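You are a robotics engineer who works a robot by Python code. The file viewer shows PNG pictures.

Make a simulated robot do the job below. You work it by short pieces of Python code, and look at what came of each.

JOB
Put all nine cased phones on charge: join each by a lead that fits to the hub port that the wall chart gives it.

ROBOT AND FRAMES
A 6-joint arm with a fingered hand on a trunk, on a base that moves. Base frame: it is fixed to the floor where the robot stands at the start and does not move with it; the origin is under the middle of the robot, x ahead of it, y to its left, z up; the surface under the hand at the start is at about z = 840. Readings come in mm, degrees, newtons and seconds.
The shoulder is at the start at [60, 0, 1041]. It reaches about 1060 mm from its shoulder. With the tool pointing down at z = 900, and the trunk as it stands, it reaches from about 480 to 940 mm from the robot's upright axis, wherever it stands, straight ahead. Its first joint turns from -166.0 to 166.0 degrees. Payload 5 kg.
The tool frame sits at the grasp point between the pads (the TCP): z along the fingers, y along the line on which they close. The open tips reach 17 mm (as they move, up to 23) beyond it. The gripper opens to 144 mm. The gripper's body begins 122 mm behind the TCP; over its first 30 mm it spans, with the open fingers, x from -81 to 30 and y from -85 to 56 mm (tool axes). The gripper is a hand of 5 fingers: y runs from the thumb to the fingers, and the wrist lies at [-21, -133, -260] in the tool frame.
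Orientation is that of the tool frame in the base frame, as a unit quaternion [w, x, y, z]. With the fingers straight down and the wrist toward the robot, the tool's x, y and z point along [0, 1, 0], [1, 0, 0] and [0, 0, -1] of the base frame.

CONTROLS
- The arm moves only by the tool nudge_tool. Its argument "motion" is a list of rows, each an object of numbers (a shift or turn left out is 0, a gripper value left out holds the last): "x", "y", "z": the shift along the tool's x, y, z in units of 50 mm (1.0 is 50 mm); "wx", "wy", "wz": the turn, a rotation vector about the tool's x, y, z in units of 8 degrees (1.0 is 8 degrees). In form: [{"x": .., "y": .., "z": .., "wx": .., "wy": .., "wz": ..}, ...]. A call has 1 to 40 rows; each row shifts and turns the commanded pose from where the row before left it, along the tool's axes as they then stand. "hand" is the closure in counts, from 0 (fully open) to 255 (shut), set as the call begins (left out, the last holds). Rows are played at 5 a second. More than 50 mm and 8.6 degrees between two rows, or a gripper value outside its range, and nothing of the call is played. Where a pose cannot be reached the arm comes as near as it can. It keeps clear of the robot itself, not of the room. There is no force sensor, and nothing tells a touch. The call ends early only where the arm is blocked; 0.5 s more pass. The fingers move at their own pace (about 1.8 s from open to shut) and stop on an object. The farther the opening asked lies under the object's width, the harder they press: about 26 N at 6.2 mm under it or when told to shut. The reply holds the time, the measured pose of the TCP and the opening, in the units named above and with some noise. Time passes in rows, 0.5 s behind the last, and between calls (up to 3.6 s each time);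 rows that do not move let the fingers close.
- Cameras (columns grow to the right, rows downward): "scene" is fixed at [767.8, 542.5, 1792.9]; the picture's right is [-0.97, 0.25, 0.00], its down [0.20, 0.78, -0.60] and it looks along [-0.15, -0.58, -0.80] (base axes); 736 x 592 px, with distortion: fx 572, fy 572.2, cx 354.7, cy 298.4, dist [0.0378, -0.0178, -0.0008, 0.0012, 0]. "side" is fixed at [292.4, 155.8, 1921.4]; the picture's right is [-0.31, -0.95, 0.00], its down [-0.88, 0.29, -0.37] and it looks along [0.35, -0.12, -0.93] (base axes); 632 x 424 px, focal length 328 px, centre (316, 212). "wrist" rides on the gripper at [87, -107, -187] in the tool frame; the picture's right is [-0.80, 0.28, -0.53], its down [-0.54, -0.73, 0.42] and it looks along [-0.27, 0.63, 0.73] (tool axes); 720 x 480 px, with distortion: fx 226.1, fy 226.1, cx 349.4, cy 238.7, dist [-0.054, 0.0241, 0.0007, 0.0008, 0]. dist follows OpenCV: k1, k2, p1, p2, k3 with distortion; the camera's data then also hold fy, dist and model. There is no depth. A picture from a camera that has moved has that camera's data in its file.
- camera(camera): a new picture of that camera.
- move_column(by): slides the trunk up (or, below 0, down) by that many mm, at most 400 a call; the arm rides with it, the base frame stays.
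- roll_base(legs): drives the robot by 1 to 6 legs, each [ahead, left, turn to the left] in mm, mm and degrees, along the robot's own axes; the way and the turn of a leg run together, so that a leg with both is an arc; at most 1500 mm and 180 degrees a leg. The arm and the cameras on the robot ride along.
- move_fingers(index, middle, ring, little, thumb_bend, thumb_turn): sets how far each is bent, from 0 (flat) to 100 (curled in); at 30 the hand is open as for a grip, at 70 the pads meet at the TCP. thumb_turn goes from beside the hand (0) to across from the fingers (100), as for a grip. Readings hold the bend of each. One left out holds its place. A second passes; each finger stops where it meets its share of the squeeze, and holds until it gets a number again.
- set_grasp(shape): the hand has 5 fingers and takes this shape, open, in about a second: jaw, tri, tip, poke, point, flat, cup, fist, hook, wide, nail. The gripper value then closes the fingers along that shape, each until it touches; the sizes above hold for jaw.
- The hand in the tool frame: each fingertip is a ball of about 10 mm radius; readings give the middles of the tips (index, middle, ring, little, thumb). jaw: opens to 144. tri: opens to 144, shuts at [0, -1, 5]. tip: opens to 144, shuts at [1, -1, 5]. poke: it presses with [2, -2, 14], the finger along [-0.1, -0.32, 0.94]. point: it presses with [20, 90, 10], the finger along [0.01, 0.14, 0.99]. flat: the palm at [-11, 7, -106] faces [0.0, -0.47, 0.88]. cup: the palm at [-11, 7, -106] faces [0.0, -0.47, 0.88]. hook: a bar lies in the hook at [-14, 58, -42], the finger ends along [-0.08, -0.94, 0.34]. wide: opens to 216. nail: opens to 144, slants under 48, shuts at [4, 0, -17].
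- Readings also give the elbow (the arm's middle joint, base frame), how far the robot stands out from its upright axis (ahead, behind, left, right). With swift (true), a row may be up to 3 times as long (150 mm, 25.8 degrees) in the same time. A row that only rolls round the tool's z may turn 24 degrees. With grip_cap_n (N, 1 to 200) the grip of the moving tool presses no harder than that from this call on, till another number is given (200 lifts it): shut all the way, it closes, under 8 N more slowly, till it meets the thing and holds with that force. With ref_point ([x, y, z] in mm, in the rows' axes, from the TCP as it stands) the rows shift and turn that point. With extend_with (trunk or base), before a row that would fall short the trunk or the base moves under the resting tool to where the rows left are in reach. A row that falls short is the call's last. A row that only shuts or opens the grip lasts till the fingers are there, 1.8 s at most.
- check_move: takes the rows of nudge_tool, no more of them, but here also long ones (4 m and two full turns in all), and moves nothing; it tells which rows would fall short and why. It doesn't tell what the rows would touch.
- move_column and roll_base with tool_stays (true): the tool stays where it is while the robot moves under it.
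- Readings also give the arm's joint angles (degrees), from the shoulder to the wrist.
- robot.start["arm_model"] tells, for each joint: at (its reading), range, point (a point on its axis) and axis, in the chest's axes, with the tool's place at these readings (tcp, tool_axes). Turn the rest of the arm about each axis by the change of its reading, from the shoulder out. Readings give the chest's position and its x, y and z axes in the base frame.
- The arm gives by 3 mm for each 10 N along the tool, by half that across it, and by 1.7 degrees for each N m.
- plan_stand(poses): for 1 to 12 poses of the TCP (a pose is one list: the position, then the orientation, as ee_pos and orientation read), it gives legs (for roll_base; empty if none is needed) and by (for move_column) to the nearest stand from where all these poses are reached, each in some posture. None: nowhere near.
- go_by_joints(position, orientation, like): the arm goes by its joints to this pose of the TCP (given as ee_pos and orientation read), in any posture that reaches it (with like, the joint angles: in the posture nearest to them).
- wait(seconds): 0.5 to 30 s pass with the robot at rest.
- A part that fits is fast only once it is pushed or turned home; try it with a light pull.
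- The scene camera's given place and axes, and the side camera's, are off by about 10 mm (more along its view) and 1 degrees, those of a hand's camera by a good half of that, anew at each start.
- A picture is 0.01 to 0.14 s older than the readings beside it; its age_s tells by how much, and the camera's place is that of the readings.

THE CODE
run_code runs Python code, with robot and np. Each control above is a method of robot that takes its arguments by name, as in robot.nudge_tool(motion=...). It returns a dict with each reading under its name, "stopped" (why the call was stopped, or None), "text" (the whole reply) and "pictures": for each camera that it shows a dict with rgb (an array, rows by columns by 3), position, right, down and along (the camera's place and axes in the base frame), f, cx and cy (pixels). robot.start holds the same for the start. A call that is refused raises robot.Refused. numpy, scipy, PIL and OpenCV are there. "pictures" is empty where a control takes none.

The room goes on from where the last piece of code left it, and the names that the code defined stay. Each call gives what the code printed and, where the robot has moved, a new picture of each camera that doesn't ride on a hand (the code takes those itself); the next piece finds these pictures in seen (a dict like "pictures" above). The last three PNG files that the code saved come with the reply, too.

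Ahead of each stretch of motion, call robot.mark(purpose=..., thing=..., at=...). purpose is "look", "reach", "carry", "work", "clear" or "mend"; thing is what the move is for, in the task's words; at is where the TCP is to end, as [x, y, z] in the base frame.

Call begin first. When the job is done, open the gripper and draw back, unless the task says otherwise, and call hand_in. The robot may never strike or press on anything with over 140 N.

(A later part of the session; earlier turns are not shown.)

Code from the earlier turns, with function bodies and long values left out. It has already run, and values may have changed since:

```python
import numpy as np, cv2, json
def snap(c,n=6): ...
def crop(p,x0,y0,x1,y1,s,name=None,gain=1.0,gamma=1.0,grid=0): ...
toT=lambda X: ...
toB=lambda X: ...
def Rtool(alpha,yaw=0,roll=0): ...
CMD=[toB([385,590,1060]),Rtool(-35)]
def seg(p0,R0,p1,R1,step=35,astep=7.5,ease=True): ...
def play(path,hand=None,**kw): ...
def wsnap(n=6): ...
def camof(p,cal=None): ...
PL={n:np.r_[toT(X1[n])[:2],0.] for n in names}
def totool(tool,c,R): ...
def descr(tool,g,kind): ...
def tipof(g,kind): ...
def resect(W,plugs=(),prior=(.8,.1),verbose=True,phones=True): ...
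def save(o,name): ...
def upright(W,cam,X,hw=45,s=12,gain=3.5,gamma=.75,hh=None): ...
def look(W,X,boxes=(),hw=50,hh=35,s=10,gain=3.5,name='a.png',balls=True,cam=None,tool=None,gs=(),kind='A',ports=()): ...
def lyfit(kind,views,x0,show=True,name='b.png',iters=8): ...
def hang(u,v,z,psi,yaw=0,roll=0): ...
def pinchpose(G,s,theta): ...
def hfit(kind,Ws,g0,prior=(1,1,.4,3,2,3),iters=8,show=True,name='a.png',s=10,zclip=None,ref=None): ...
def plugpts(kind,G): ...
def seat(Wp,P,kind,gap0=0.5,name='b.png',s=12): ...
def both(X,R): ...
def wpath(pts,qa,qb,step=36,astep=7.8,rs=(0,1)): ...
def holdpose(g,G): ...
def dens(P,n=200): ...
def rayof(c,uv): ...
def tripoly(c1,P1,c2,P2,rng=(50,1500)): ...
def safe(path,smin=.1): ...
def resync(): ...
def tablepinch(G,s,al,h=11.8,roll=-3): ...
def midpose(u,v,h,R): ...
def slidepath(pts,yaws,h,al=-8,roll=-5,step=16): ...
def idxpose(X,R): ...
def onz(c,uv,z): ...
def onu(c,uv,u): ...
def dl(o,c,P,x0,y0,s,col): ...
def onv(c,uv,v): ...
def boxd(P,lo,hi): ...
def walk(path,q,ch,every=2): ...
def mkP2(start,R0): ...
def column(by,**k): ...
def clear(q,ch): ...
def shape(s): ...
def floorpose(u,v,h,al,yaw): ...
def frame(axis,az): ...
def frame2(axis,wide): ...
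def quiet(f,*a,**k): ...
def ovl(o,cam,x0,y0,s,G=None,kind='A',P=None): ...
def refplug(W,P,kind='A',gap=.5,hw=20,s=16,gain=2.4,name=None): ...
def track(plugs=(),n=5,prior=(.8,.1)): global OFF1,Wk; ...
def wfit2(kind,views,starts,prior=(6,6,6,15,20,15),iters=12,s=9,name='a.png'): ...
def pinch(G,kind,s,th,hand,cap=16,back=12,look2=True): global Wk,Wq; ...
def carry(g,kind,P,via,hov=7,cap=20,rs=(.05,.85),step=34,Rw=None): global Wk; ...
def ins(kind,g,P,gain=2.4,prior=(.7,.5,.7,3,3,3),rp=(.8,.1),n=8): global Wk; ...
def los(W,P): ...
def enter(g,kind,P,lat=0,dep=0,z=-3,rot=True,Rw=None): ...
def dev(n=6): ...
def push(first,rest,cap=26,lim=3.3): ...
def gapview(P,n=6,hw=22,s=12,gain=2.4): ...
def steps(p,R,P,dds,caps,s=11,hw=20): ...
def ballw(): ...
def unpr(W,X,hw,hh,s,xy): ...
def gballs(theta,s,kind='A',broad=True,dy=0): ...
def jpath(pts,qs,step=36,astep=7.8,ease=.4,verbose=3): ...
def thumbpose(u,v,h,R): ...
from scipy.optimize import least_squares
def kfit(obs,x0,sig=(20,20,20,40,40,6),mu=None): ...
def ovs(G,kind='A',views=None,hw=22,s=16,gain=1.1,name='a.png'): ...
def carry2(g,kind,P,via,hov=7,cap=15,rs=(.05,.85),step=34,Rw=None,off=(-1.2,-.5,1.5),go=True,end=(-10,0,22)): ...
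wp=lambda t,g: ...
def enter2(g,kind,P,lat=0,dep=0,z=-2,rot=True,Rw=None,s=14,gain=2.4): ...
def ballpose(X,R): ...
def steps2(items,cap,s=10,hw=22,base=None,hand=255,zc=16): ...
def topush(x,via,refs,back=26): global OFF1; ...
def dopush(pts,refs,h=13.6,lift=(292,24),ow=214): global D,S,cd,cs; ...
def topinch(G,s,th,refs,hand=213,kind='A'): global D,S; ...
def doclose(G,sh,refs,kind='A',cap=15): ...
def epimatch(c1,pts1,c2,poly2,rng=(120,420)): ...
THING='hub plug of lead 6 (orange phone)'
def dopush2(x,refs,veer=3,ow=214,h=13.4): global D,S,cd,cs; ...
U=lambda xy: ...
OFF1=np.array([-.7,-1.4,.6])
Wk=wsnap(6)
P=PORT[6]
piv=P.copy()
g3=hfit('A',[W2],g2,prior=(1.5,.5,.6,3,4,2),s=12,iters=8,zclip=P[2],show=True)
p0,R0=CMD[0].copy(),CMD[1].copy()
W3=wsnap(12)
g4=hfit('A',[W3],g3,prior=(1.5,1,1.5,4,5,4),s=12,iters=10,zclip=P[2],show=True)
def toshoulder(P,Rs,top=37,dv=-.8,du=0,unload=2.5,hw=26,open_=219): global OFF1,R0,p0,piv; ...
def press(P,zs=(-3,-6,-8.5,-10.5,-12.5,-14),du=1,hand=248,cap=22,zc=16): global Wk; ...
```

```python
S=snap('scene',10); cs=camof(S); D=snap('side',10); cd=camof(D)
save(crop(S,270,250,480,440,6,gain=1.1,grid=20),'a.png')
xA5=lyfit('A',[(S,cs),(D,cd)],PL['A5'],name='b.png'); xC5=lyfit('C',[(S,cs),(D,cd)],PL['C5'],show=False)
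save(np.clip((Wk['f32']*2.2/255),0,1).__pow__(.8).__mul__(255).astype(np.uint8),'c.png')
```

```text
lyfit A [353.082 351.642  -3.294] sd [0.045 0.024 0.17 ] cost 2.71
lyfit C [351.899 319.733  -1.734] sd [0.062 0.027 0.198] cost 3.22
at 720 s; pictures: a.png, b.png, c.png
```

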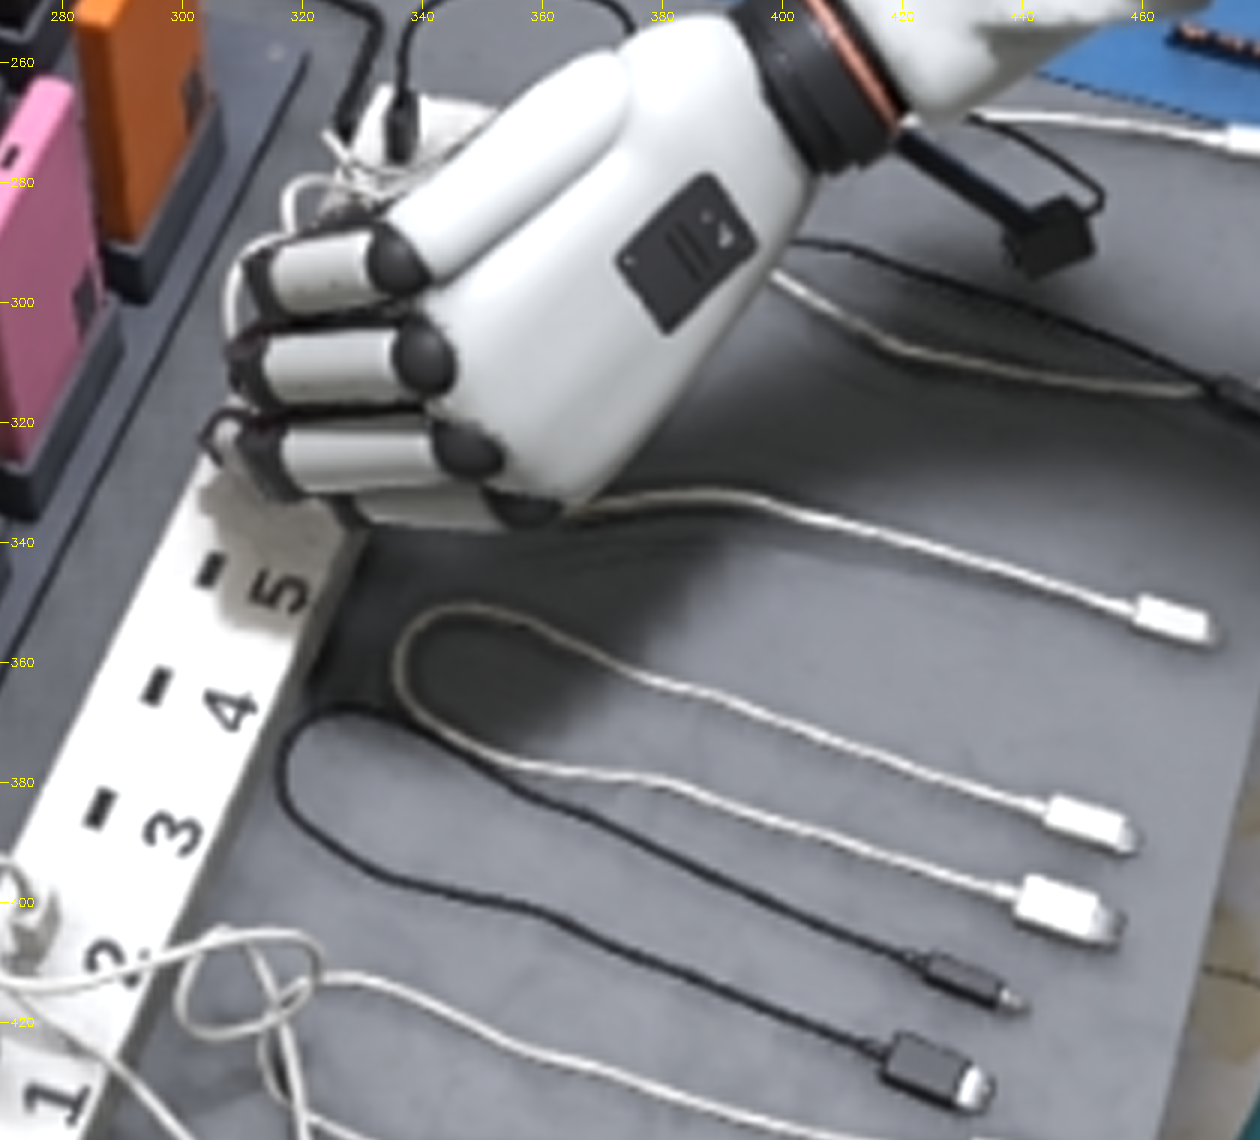

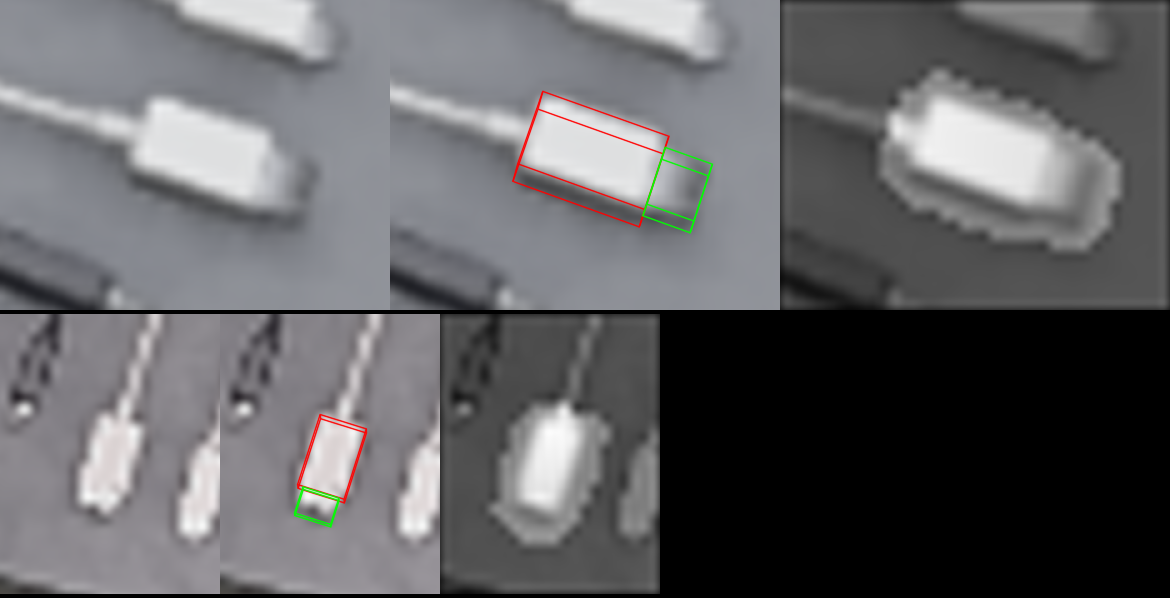

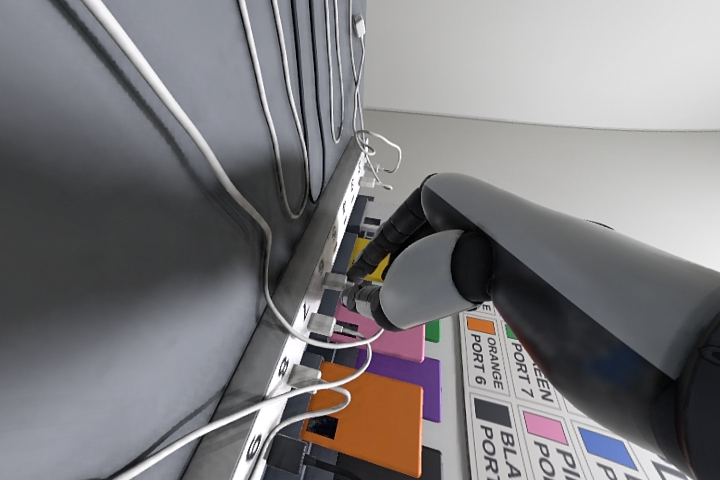

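```python
def backoff(dv=0,up=9,back=45,rise=8,hand=222):
    a=CMD[0]+[0,0,up]; e=a+toB([-back,dv,rise])
    robot.mark(purpose='clear',thing=THING,at=list(e))
    play(safe([(CMD[0]+[0,0,up*.6],CMD[1]),(a,CMD[1]),(a+toB([-back*.15,dv*.1,rise*.2]),CMD[1]),(a+toB([-back*.5,dv*.4,rise*.5]),CMD[1]),(e,CMD[1])]),hand=hand)
backoff(dv=6)
PL['A5']=xA5; PL['C5']=xC5
THING="lead 5's hub plug"
topush(xA5,[(520,320,925)],['A5','C5'])
S=snap('scene',8); cs=camof(S); D=snap('side',8); cd=camof(D)
look(Wk,toB([360,350,845]),boxes=['A5','C5'],hw=50,hh=35,s=9,gain=2.4,tool=Wk['tool'],cam=Wk['camr'],name='b.png')
```

```text
rows 5 jstep 4 smin 0.32 [ 42.  33. 118. -49. -63. -27.] [ 43.  39. 126. -46. -61. -24.] cam z 933
t 721.6 T [586.374 297.242 914.3  ] alpha 54.8 y [0.016 0.998 0.056] w 17.1 stop None q [42.9, 32.9, 0.0, 126.3, -46.5, -63.0, -27.0] chest [50.1, 201.2, 1168.7]
   n 5 cmd [586.542 298.731 913.806] meas-cmd [-0.167 -1.488  0.494] rot [0.188 0.207 0.11 ] tips [1.8, 20.0, 5.7] [0.6, -20.7, 4.6]
  min {'slab': 10, 'leg': 205, 'slip': 852, 'hub': 36, 'ph': 108, 'wall': 263, 'ph2': 163, 'cords': 36, 'base': 572, 'floor': 874}
   rows 15 jstep 15 smin 0.26 [  32.   20.  118. -119.  -61.  -25.] [ 42.  31. 129. -48. -45.  76.] cam z 954
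t 724.8 T [381.329 354.117 865.   ] alpha -8.2 y [-0.003  0.998 -0.069] w 3.7 stop None q [31.7, 29.5, 0.0, 118.7, -118.5, -57.7, 73.1] chest [50.3, 201.5, 1168.7]
   n 15 cmd [381.145 353.47  865.603] meas-cmd [ 0.184  0.647 -0.603] rot [0.044 0.168 0.179] tips [0.5, 11.5, 5.7] [-0.4, -14.4, 4.5]
resect n 19 2 cost 26/140 d [-1.427 -0.148 -0.204  0.099  0.027 -0.104] tool [381.061 352.448 865.66 ] -cmd [-0.084 -1.022  0.057] rot [0.035 0.079 0.234]
at 725 s; pictures: scene, side, b.png
```

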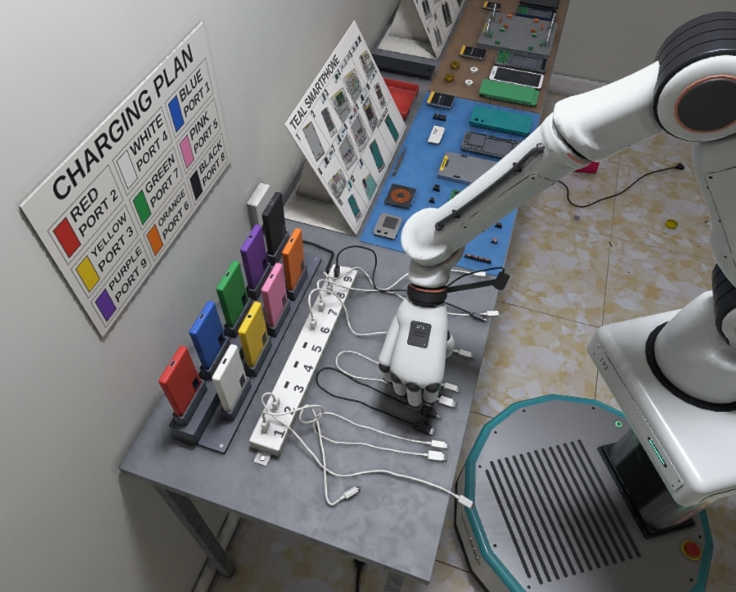

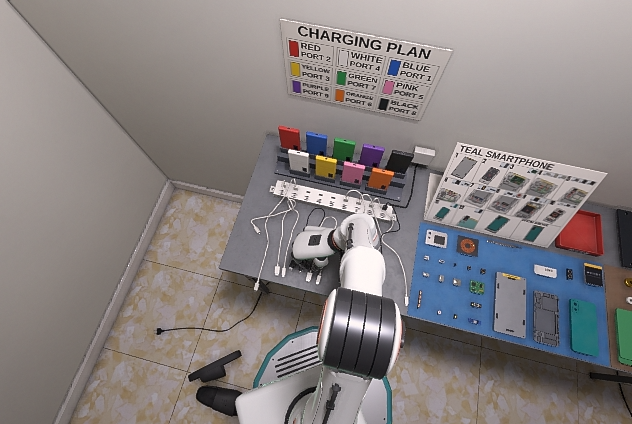

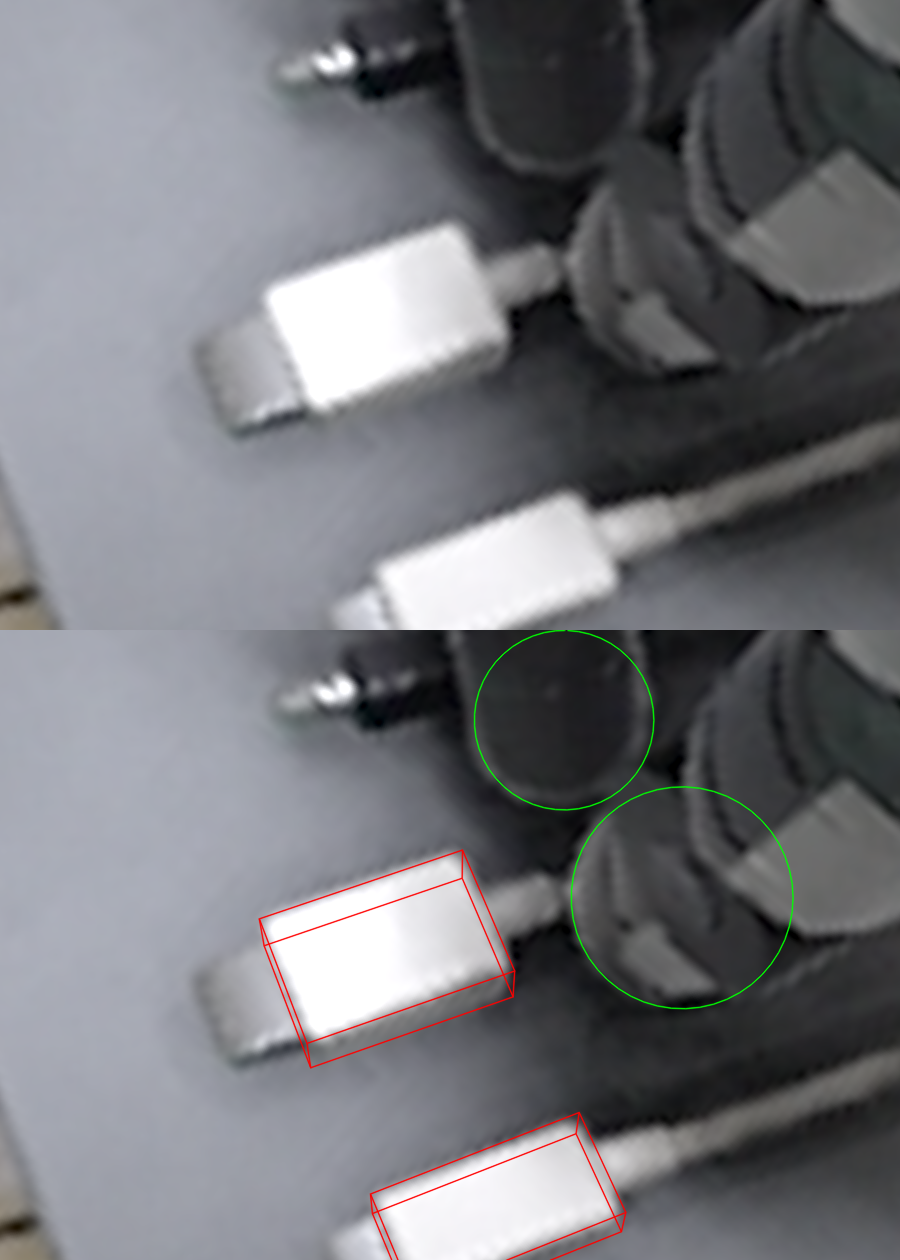

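```python
X=dopush2(xA5,['C4'] if False else [],veer=1)
```

```text
rows 11 jstep 2 smin 0.35 [  31.   23.  119. -118.  -57.   63.] [  32.   30.  134. -114.  -51.   72.] cam z 1060
t 727.4 T [299.17  356.127 856.4  ] alpha -8.1 y [-0.001  0.998 -0.069] w 3.7 stop None q [31.1, 22.8, 0.0, 133.3, -114.3, -51.1, 62.9] chest [50.2, 202.2, 1168.3]
   n 11 cmd [299.047 355.488 856.145] meas-cmd [0.123 0.638 0.255] rot [0.07  0.052 0.071] tips [1.2, 13.2, 5.8] [-0.4, -14.4, 4.5]
   rows 3 jstep 8 smin 0.38 [  32.   24.  126. -115.  -63.   67.] [  34.   28.  131. -115.  -56.   73.] cam z 1068
t 728.4 T [305.955 355.394 869.5  ] alpha -15.9 y [-0.003  1.    -0.   ] w 20.7 stop None q [33.7, 27.5, 0.0, 126.0, -115.3, -63.5, 73.2] chest [50.3, 202.0, 1168.3]
   n 3 cmd [305.888 355.164 869.419] meas-cmd [0.068 0.23  0.081] rot [-0.006 -0.063  0.156] tips [0.5, 21.0, 5.8] [0.4, -22.6, 3.9]
resect n 18 0 cost 20/42 d [-0.22  -0.028 -0.223 -0.    -0.079  0.08 ] tool [306.059 354.741 870.338] -cmd [ 0.171 -0.422  0.919] rot [-0.008 -0.131  0.246]
at 728 s; pictures: scene, side, a.png, b.png
```

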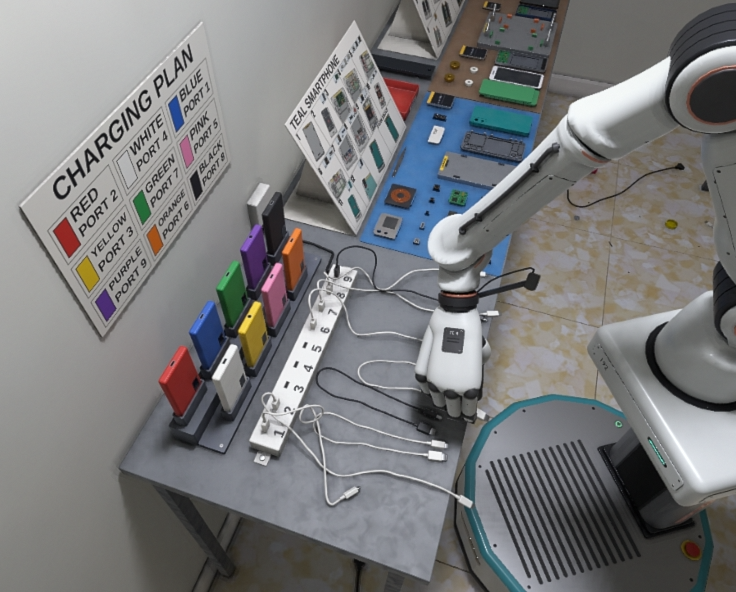

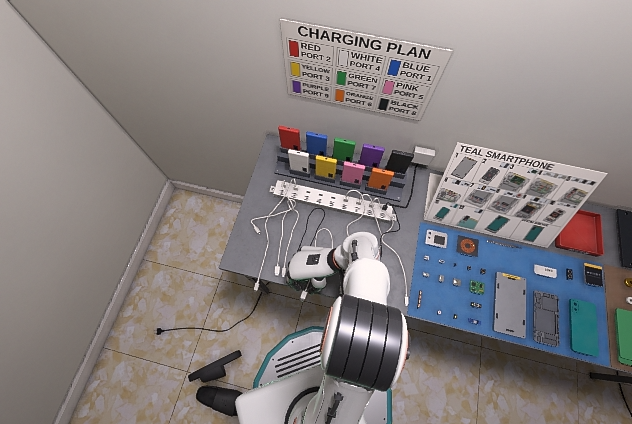

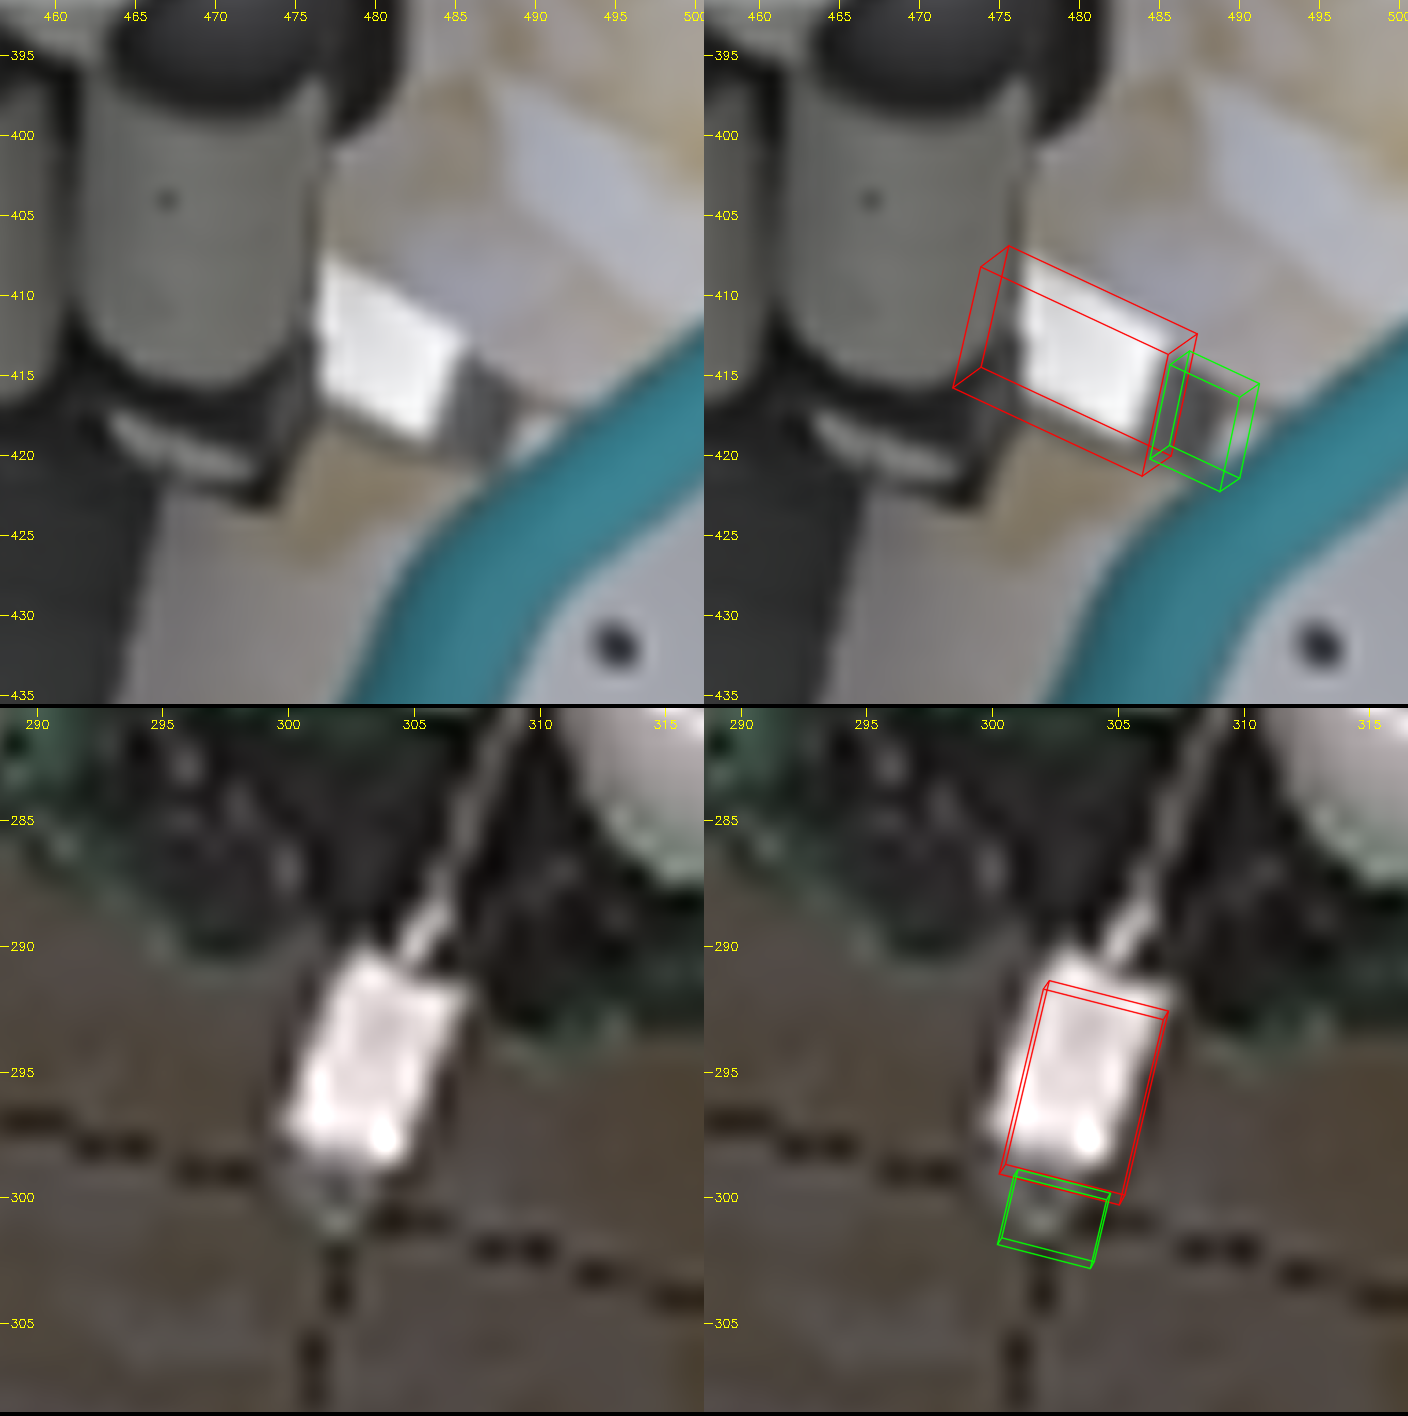

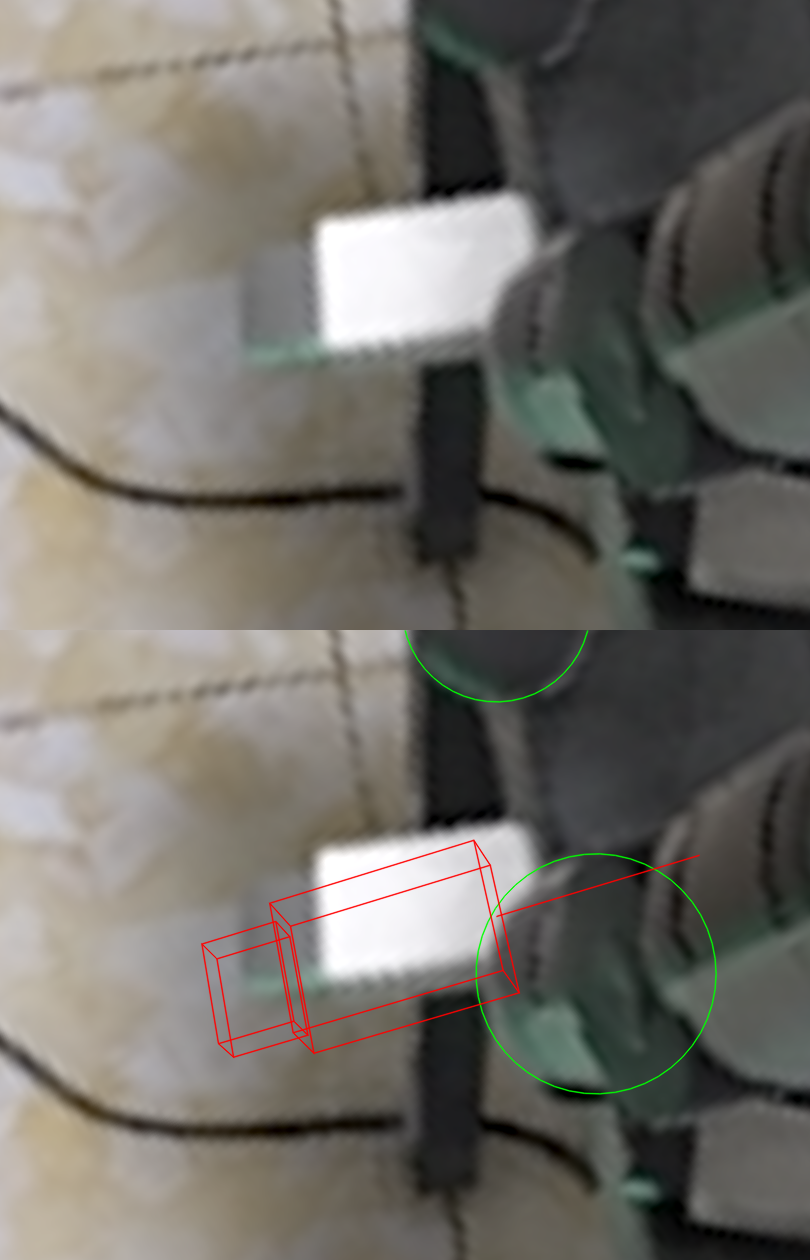

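```python
wc=Wk['camr']; a_,b_,c_=11.7,7.5,3.3
obs=[(wc,np.ravel(unpr(Wk,X,45,35,9,(314,220))),(-a_,b_,c_)),(wc,np.ravel(unpr(Wk,X,45,35,9,(326,349))),(-a_,-b_,c_)),(wc,np.ravel(unpr(Wk,X,45,35,9,(524,191))),(a_,b_,c_)),
(cs,np.array([485.75,412.4]),(-a_,-b_,c_)),(cs,np.array([483.25,419.06]),(-a_,b_,c_)),
(cd,np.array([303.1,290.0]),(a_,b_,c_)),(cd,np.array([307.2,291.7]),(a_,-b_,c_)),(cd,np.array([299.8,297.3]),(-a_,b_,c_)),(cd,np.array([304.5,298.7]),(-a_,-b_,c_))]
x=kfit(obs,[294,353,840,8,-2,0]); G=hang(*x); ovs(G)
look(Wk,X,hw=45,hh=35,s=9,gain=2.2,gs=[totool(Wk['tool'],*G)],tool=Wk['tool'],cam=Wk['camr'],name='b.png')
```

```text
kfit [292.7 353.6 841.6  12.5  -7.8   3.5] res [-0.1  0.2 -0.5 -0.2  0.   0.  -0.3 -0.2 -0.3 -0.3 -0.5 -0.1 -0.3 -0.   0.1 -0.4 -0.3 -0.1]
at 728 s; pictures: a.png, b.png
```

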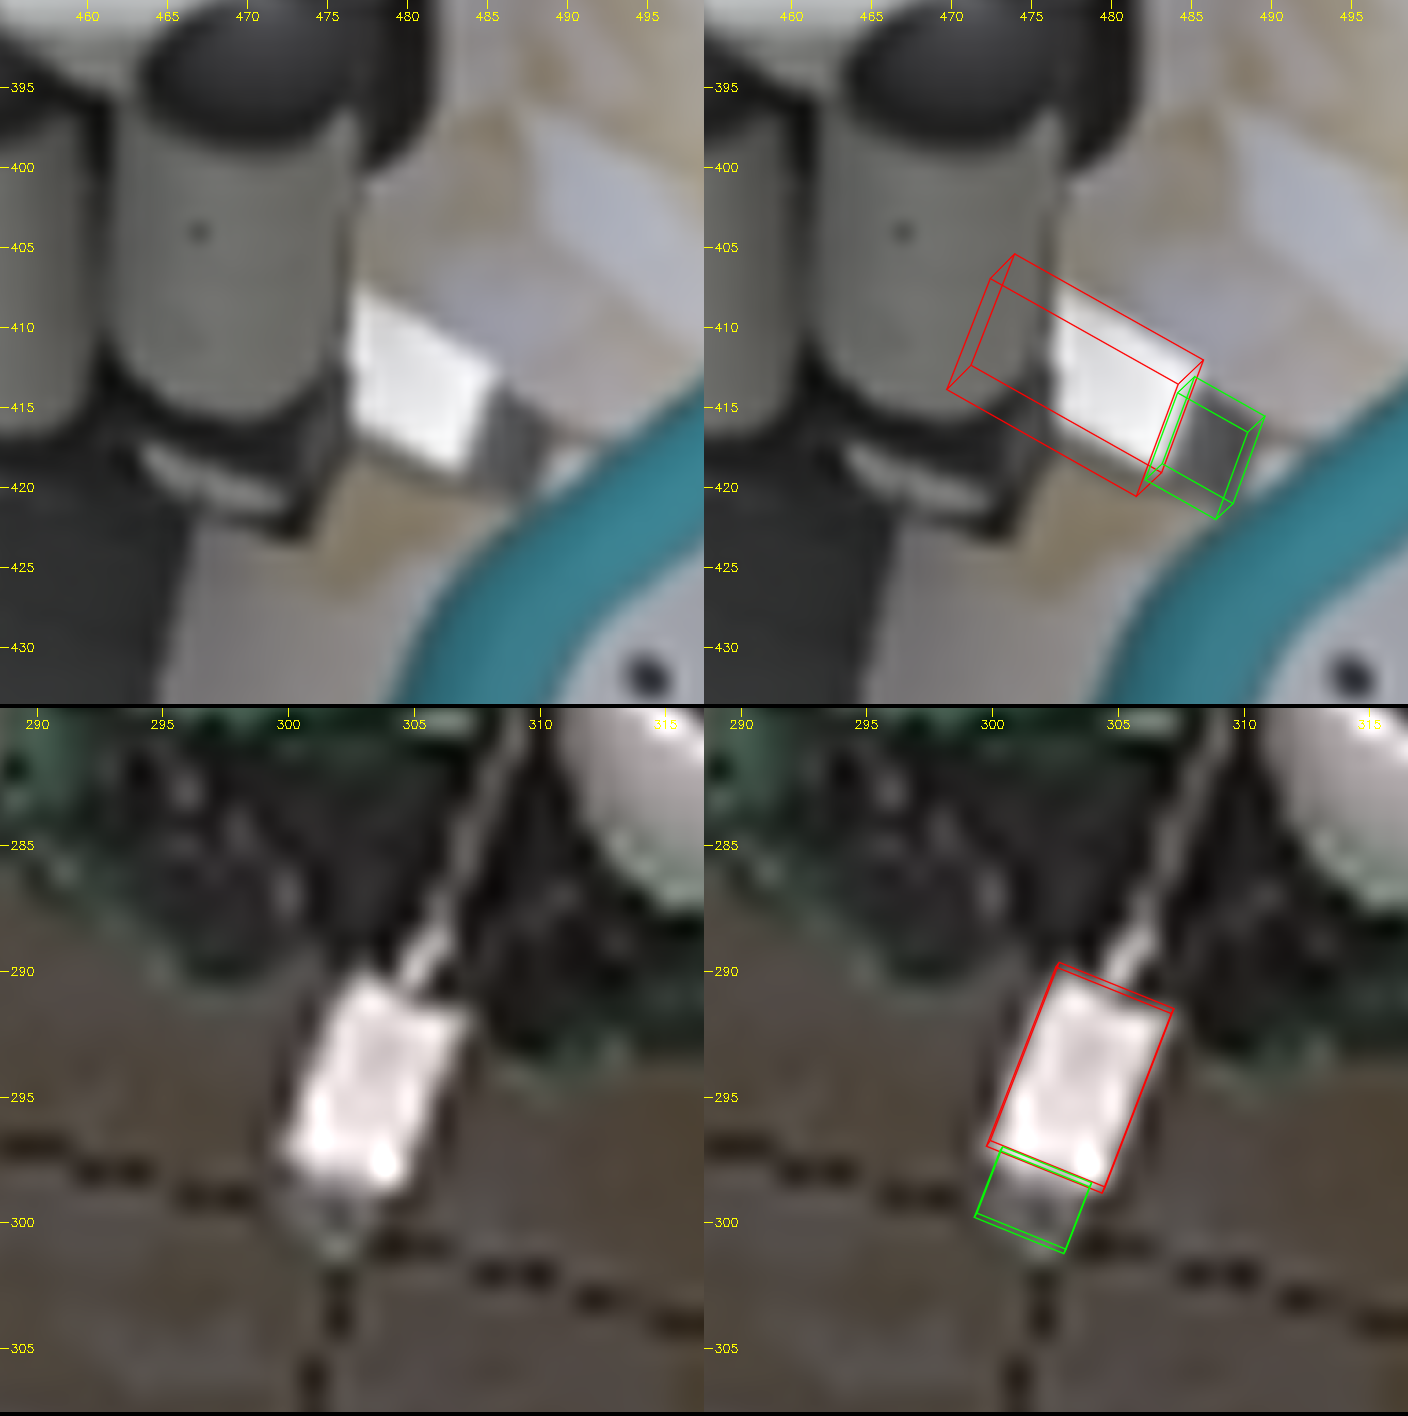

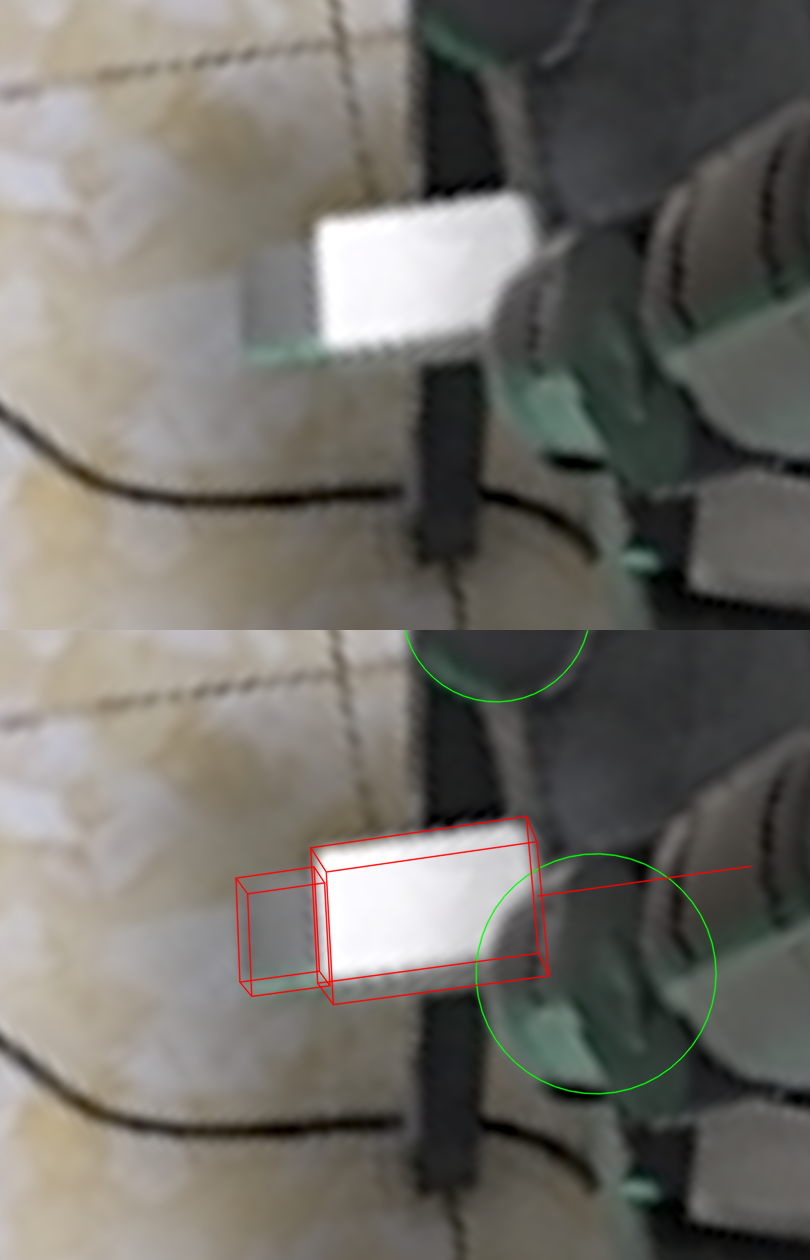

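```python
def kfit2(obs,x0,zed=843.3,sz=.6,sroll=3):
    x0=np.array(x0,float)
    def f(x):
        c_,R_=hang(*x); return np.r_[np.concatenate([np.ravel(cm.proj(c_+R_@np.array(m,float)))-uv for cm,uv,m in obs])/.5,x[5]/sroll,(x[2]+(309-x[0])*np.tan(np.radians(x[3]))-zed)/sz]
    s=least_squares(f,x0); print('kfit',s.x.round(1),'res',(s.fun[:-2]*.5).round(1),s.fun[-2:].round(1)); return s.x
x=kfit2(obs,x); G=hang(*x)
p,R=pinchpose(G,13.5,56); print(toT(p),toT(R.T).round(2))
topinch(G,13.5,56,[])
```

```text
kfit [292.7 353.8 840.8   8.9  -6.5   1.5] res [-0.2  0.2 -0.3 -0.3 -0.1  0.2 -0.3 -0.3 -0.2 -0.1 -0.6 -0.1 -0.4 -0.1  0.1 -0.4 -0.3 -0.1] [0.5 0.2]
[296.825 354.664 844.188] [[-0.9   0.09  0.42]
 [ 0.11  0.99  0.03]
 [-0.42  0.07 -0.91]]
[296.825 354.664 844.188] [[-0.9   0.09  0.42]
 [ 0.11  0.99  0.03]
 [-0.42  0.07 -0.91]]
  min {'slab': -1, 'leg': 203, 'slip': 802, 'hub': 181, 'ph': 234, 'wall': 380, 'ph2': 282, 'cords': 105, 'base': 535, 'floor': 851}
   rows 5 jstep 4 smin 0.41 [  35.   30.  122. -115.  -68.   75.] [  37.   36.  125. -113.  -65.   80.] cam z 1048
t 729.5 T [297.747 355.564 844.3  ] alpha -25.1 y [0.108 0.994 0.03 ] w 20.8 stop None q [36.4, 35.9, 0.0, 122.0, -112.6, -67.6, 79.1] chest [50.3, 202.0, 1168.3]
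   n 5 cmd [296.825 354.664 844.188] meas-cmd [0.923 0.9   0.112] rot [0.27  0.277 0.09 ] tips [0.5, 21.0, 5.8] [0.4, -22.6, 3.9]
resect n 18 0 cost 21/42 d [-0.048  0.257 -0.298 -0.096  0.003  0.059] tool [296.361 354.641 844.491] -cmd [-0.464 -0.022  0.303] rot [0.055 0.115 0.121]
ball mid in plug [ 0.7  0.3 -0.5]
at 730 s; pictures: scene, side, b.png, a.png
```

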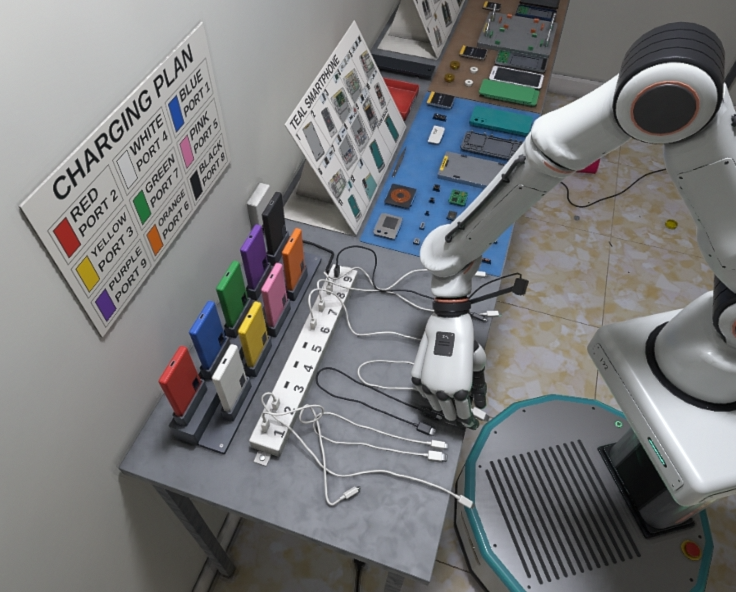

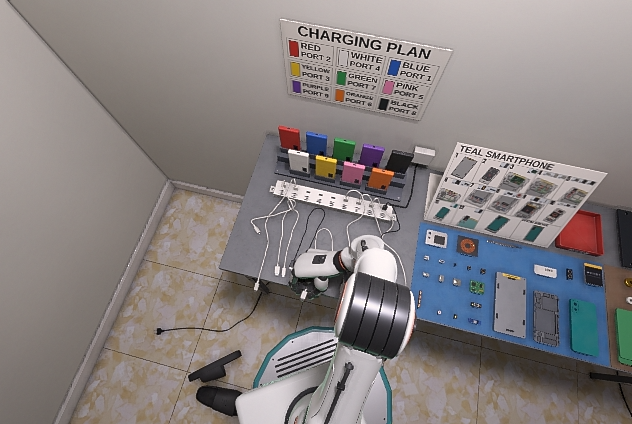

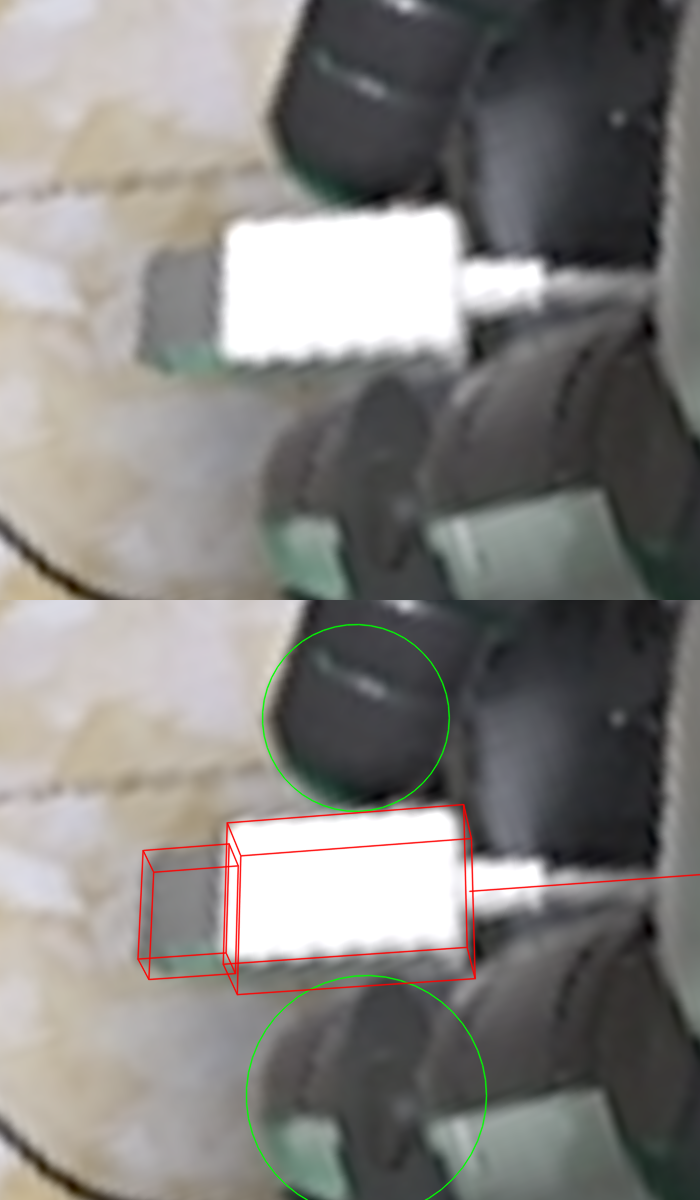

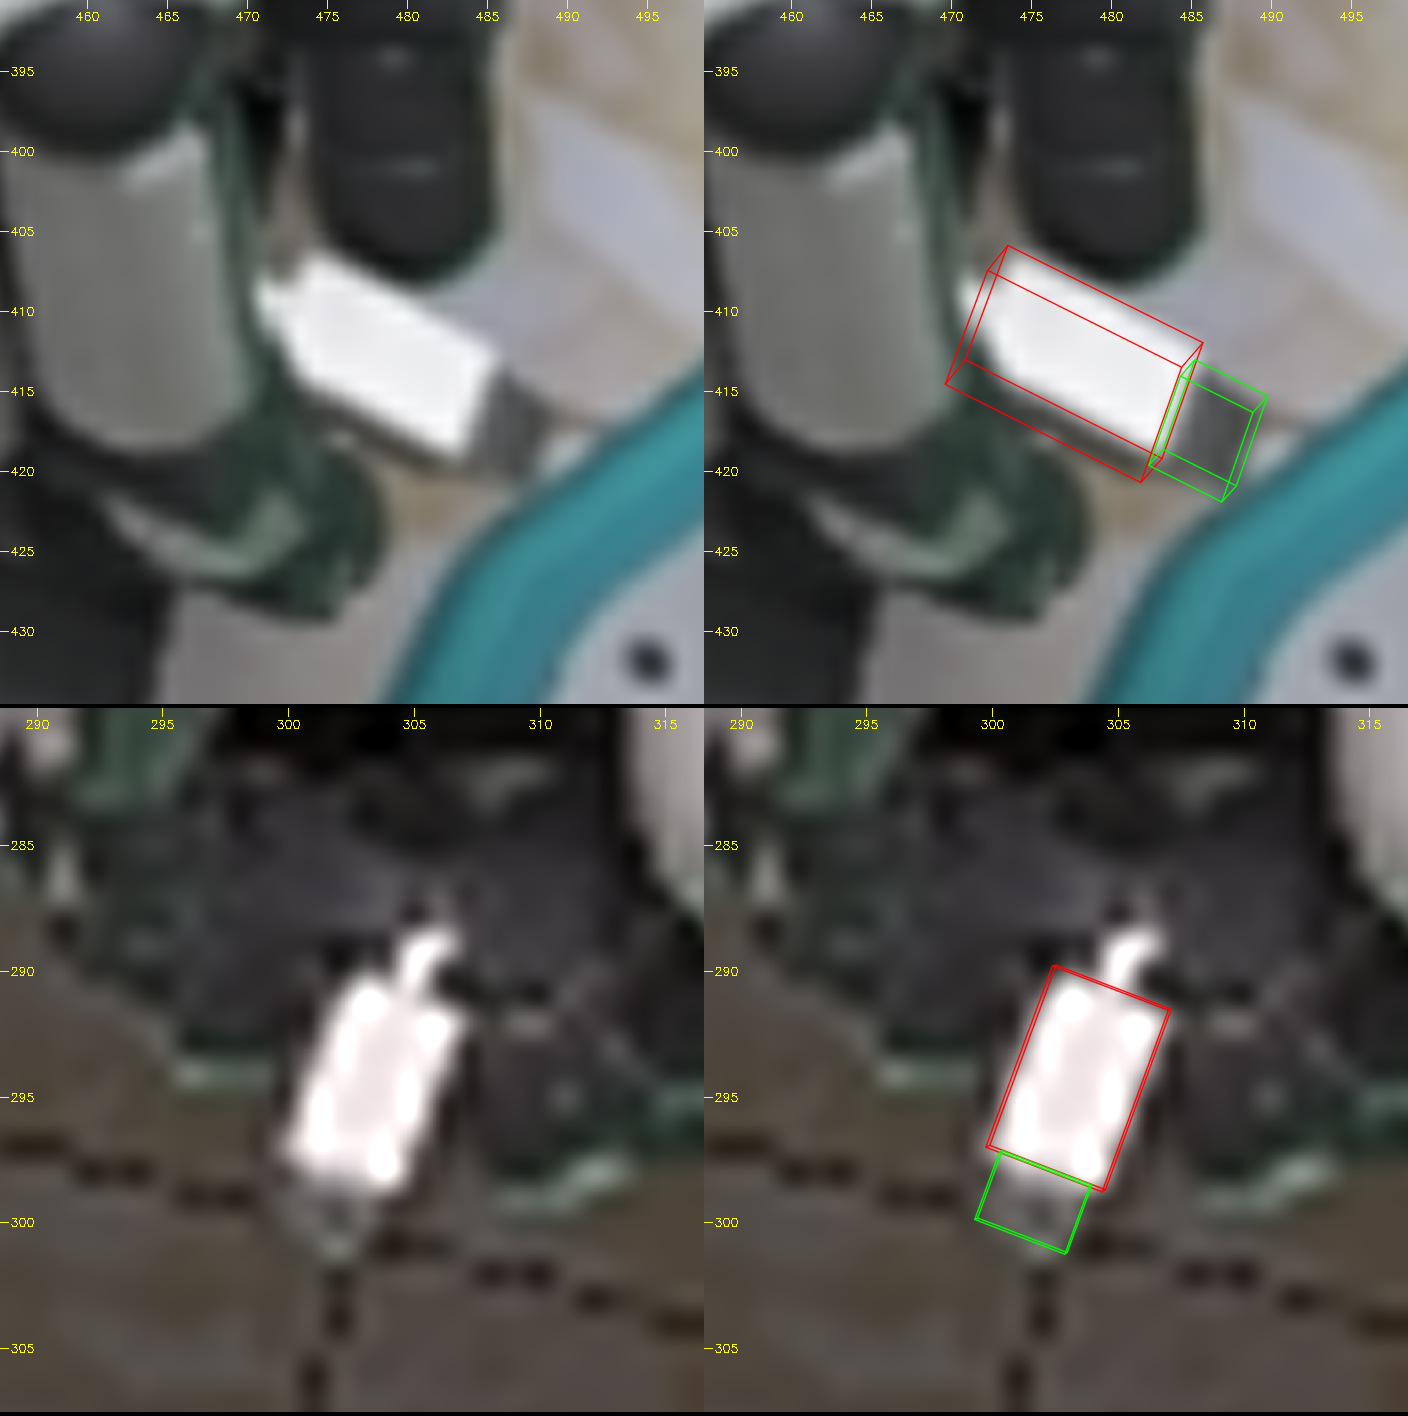

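```python
robot.mark(purpose='reach',thing=THING,at=list(CMD[0]))
gA=doclose(G,[0.3,-0.3,0.4],[],cap=12)
```

```text
t 731.0 T [298.192 355.613 844.6  ] alpha -25.0 y [0.109 0.994 0.026] w 12.2 stop None q [36.4, 35.8, 0.0, 121.9, -112.6, -67.6, 79.2] chest [50.4, 201.9, 1168.3]
   n 4 cmd [297.125 354.364 844.588] meas-cmd [1.067 1.249 0.012] rot [0.028 0.22  0.03 ] tips [0.6, 14.8, 4.8] [-0.7, -16.2, 3.4]
resect n 18 0 cost 21/42 d [-0.087  0.229 -0.313 -0.079 -0.009  0.094] tool [296.65  354.668 844.783] -cmd [-0.474  0.304  0.196] rot [0.039 0.101 0.133]
hfit d [-0.308 -1.002 -0.263 -0.203 -0.959  2.952] cost 1.18 tip [19.021 -1.233 17.558] balls [ 2.3 14.9 -0.1] [  2.6 -16.1   0.2]
theta 54.93965910623668
   centre [292.545 355.017 840.564] tip [271.999 356.282 836.952] axis [98.3 -6.1 17.3] wide [ 5.9 99.8  1.4]
at 731 s; pictures: scene, side, a.png, b.png
```

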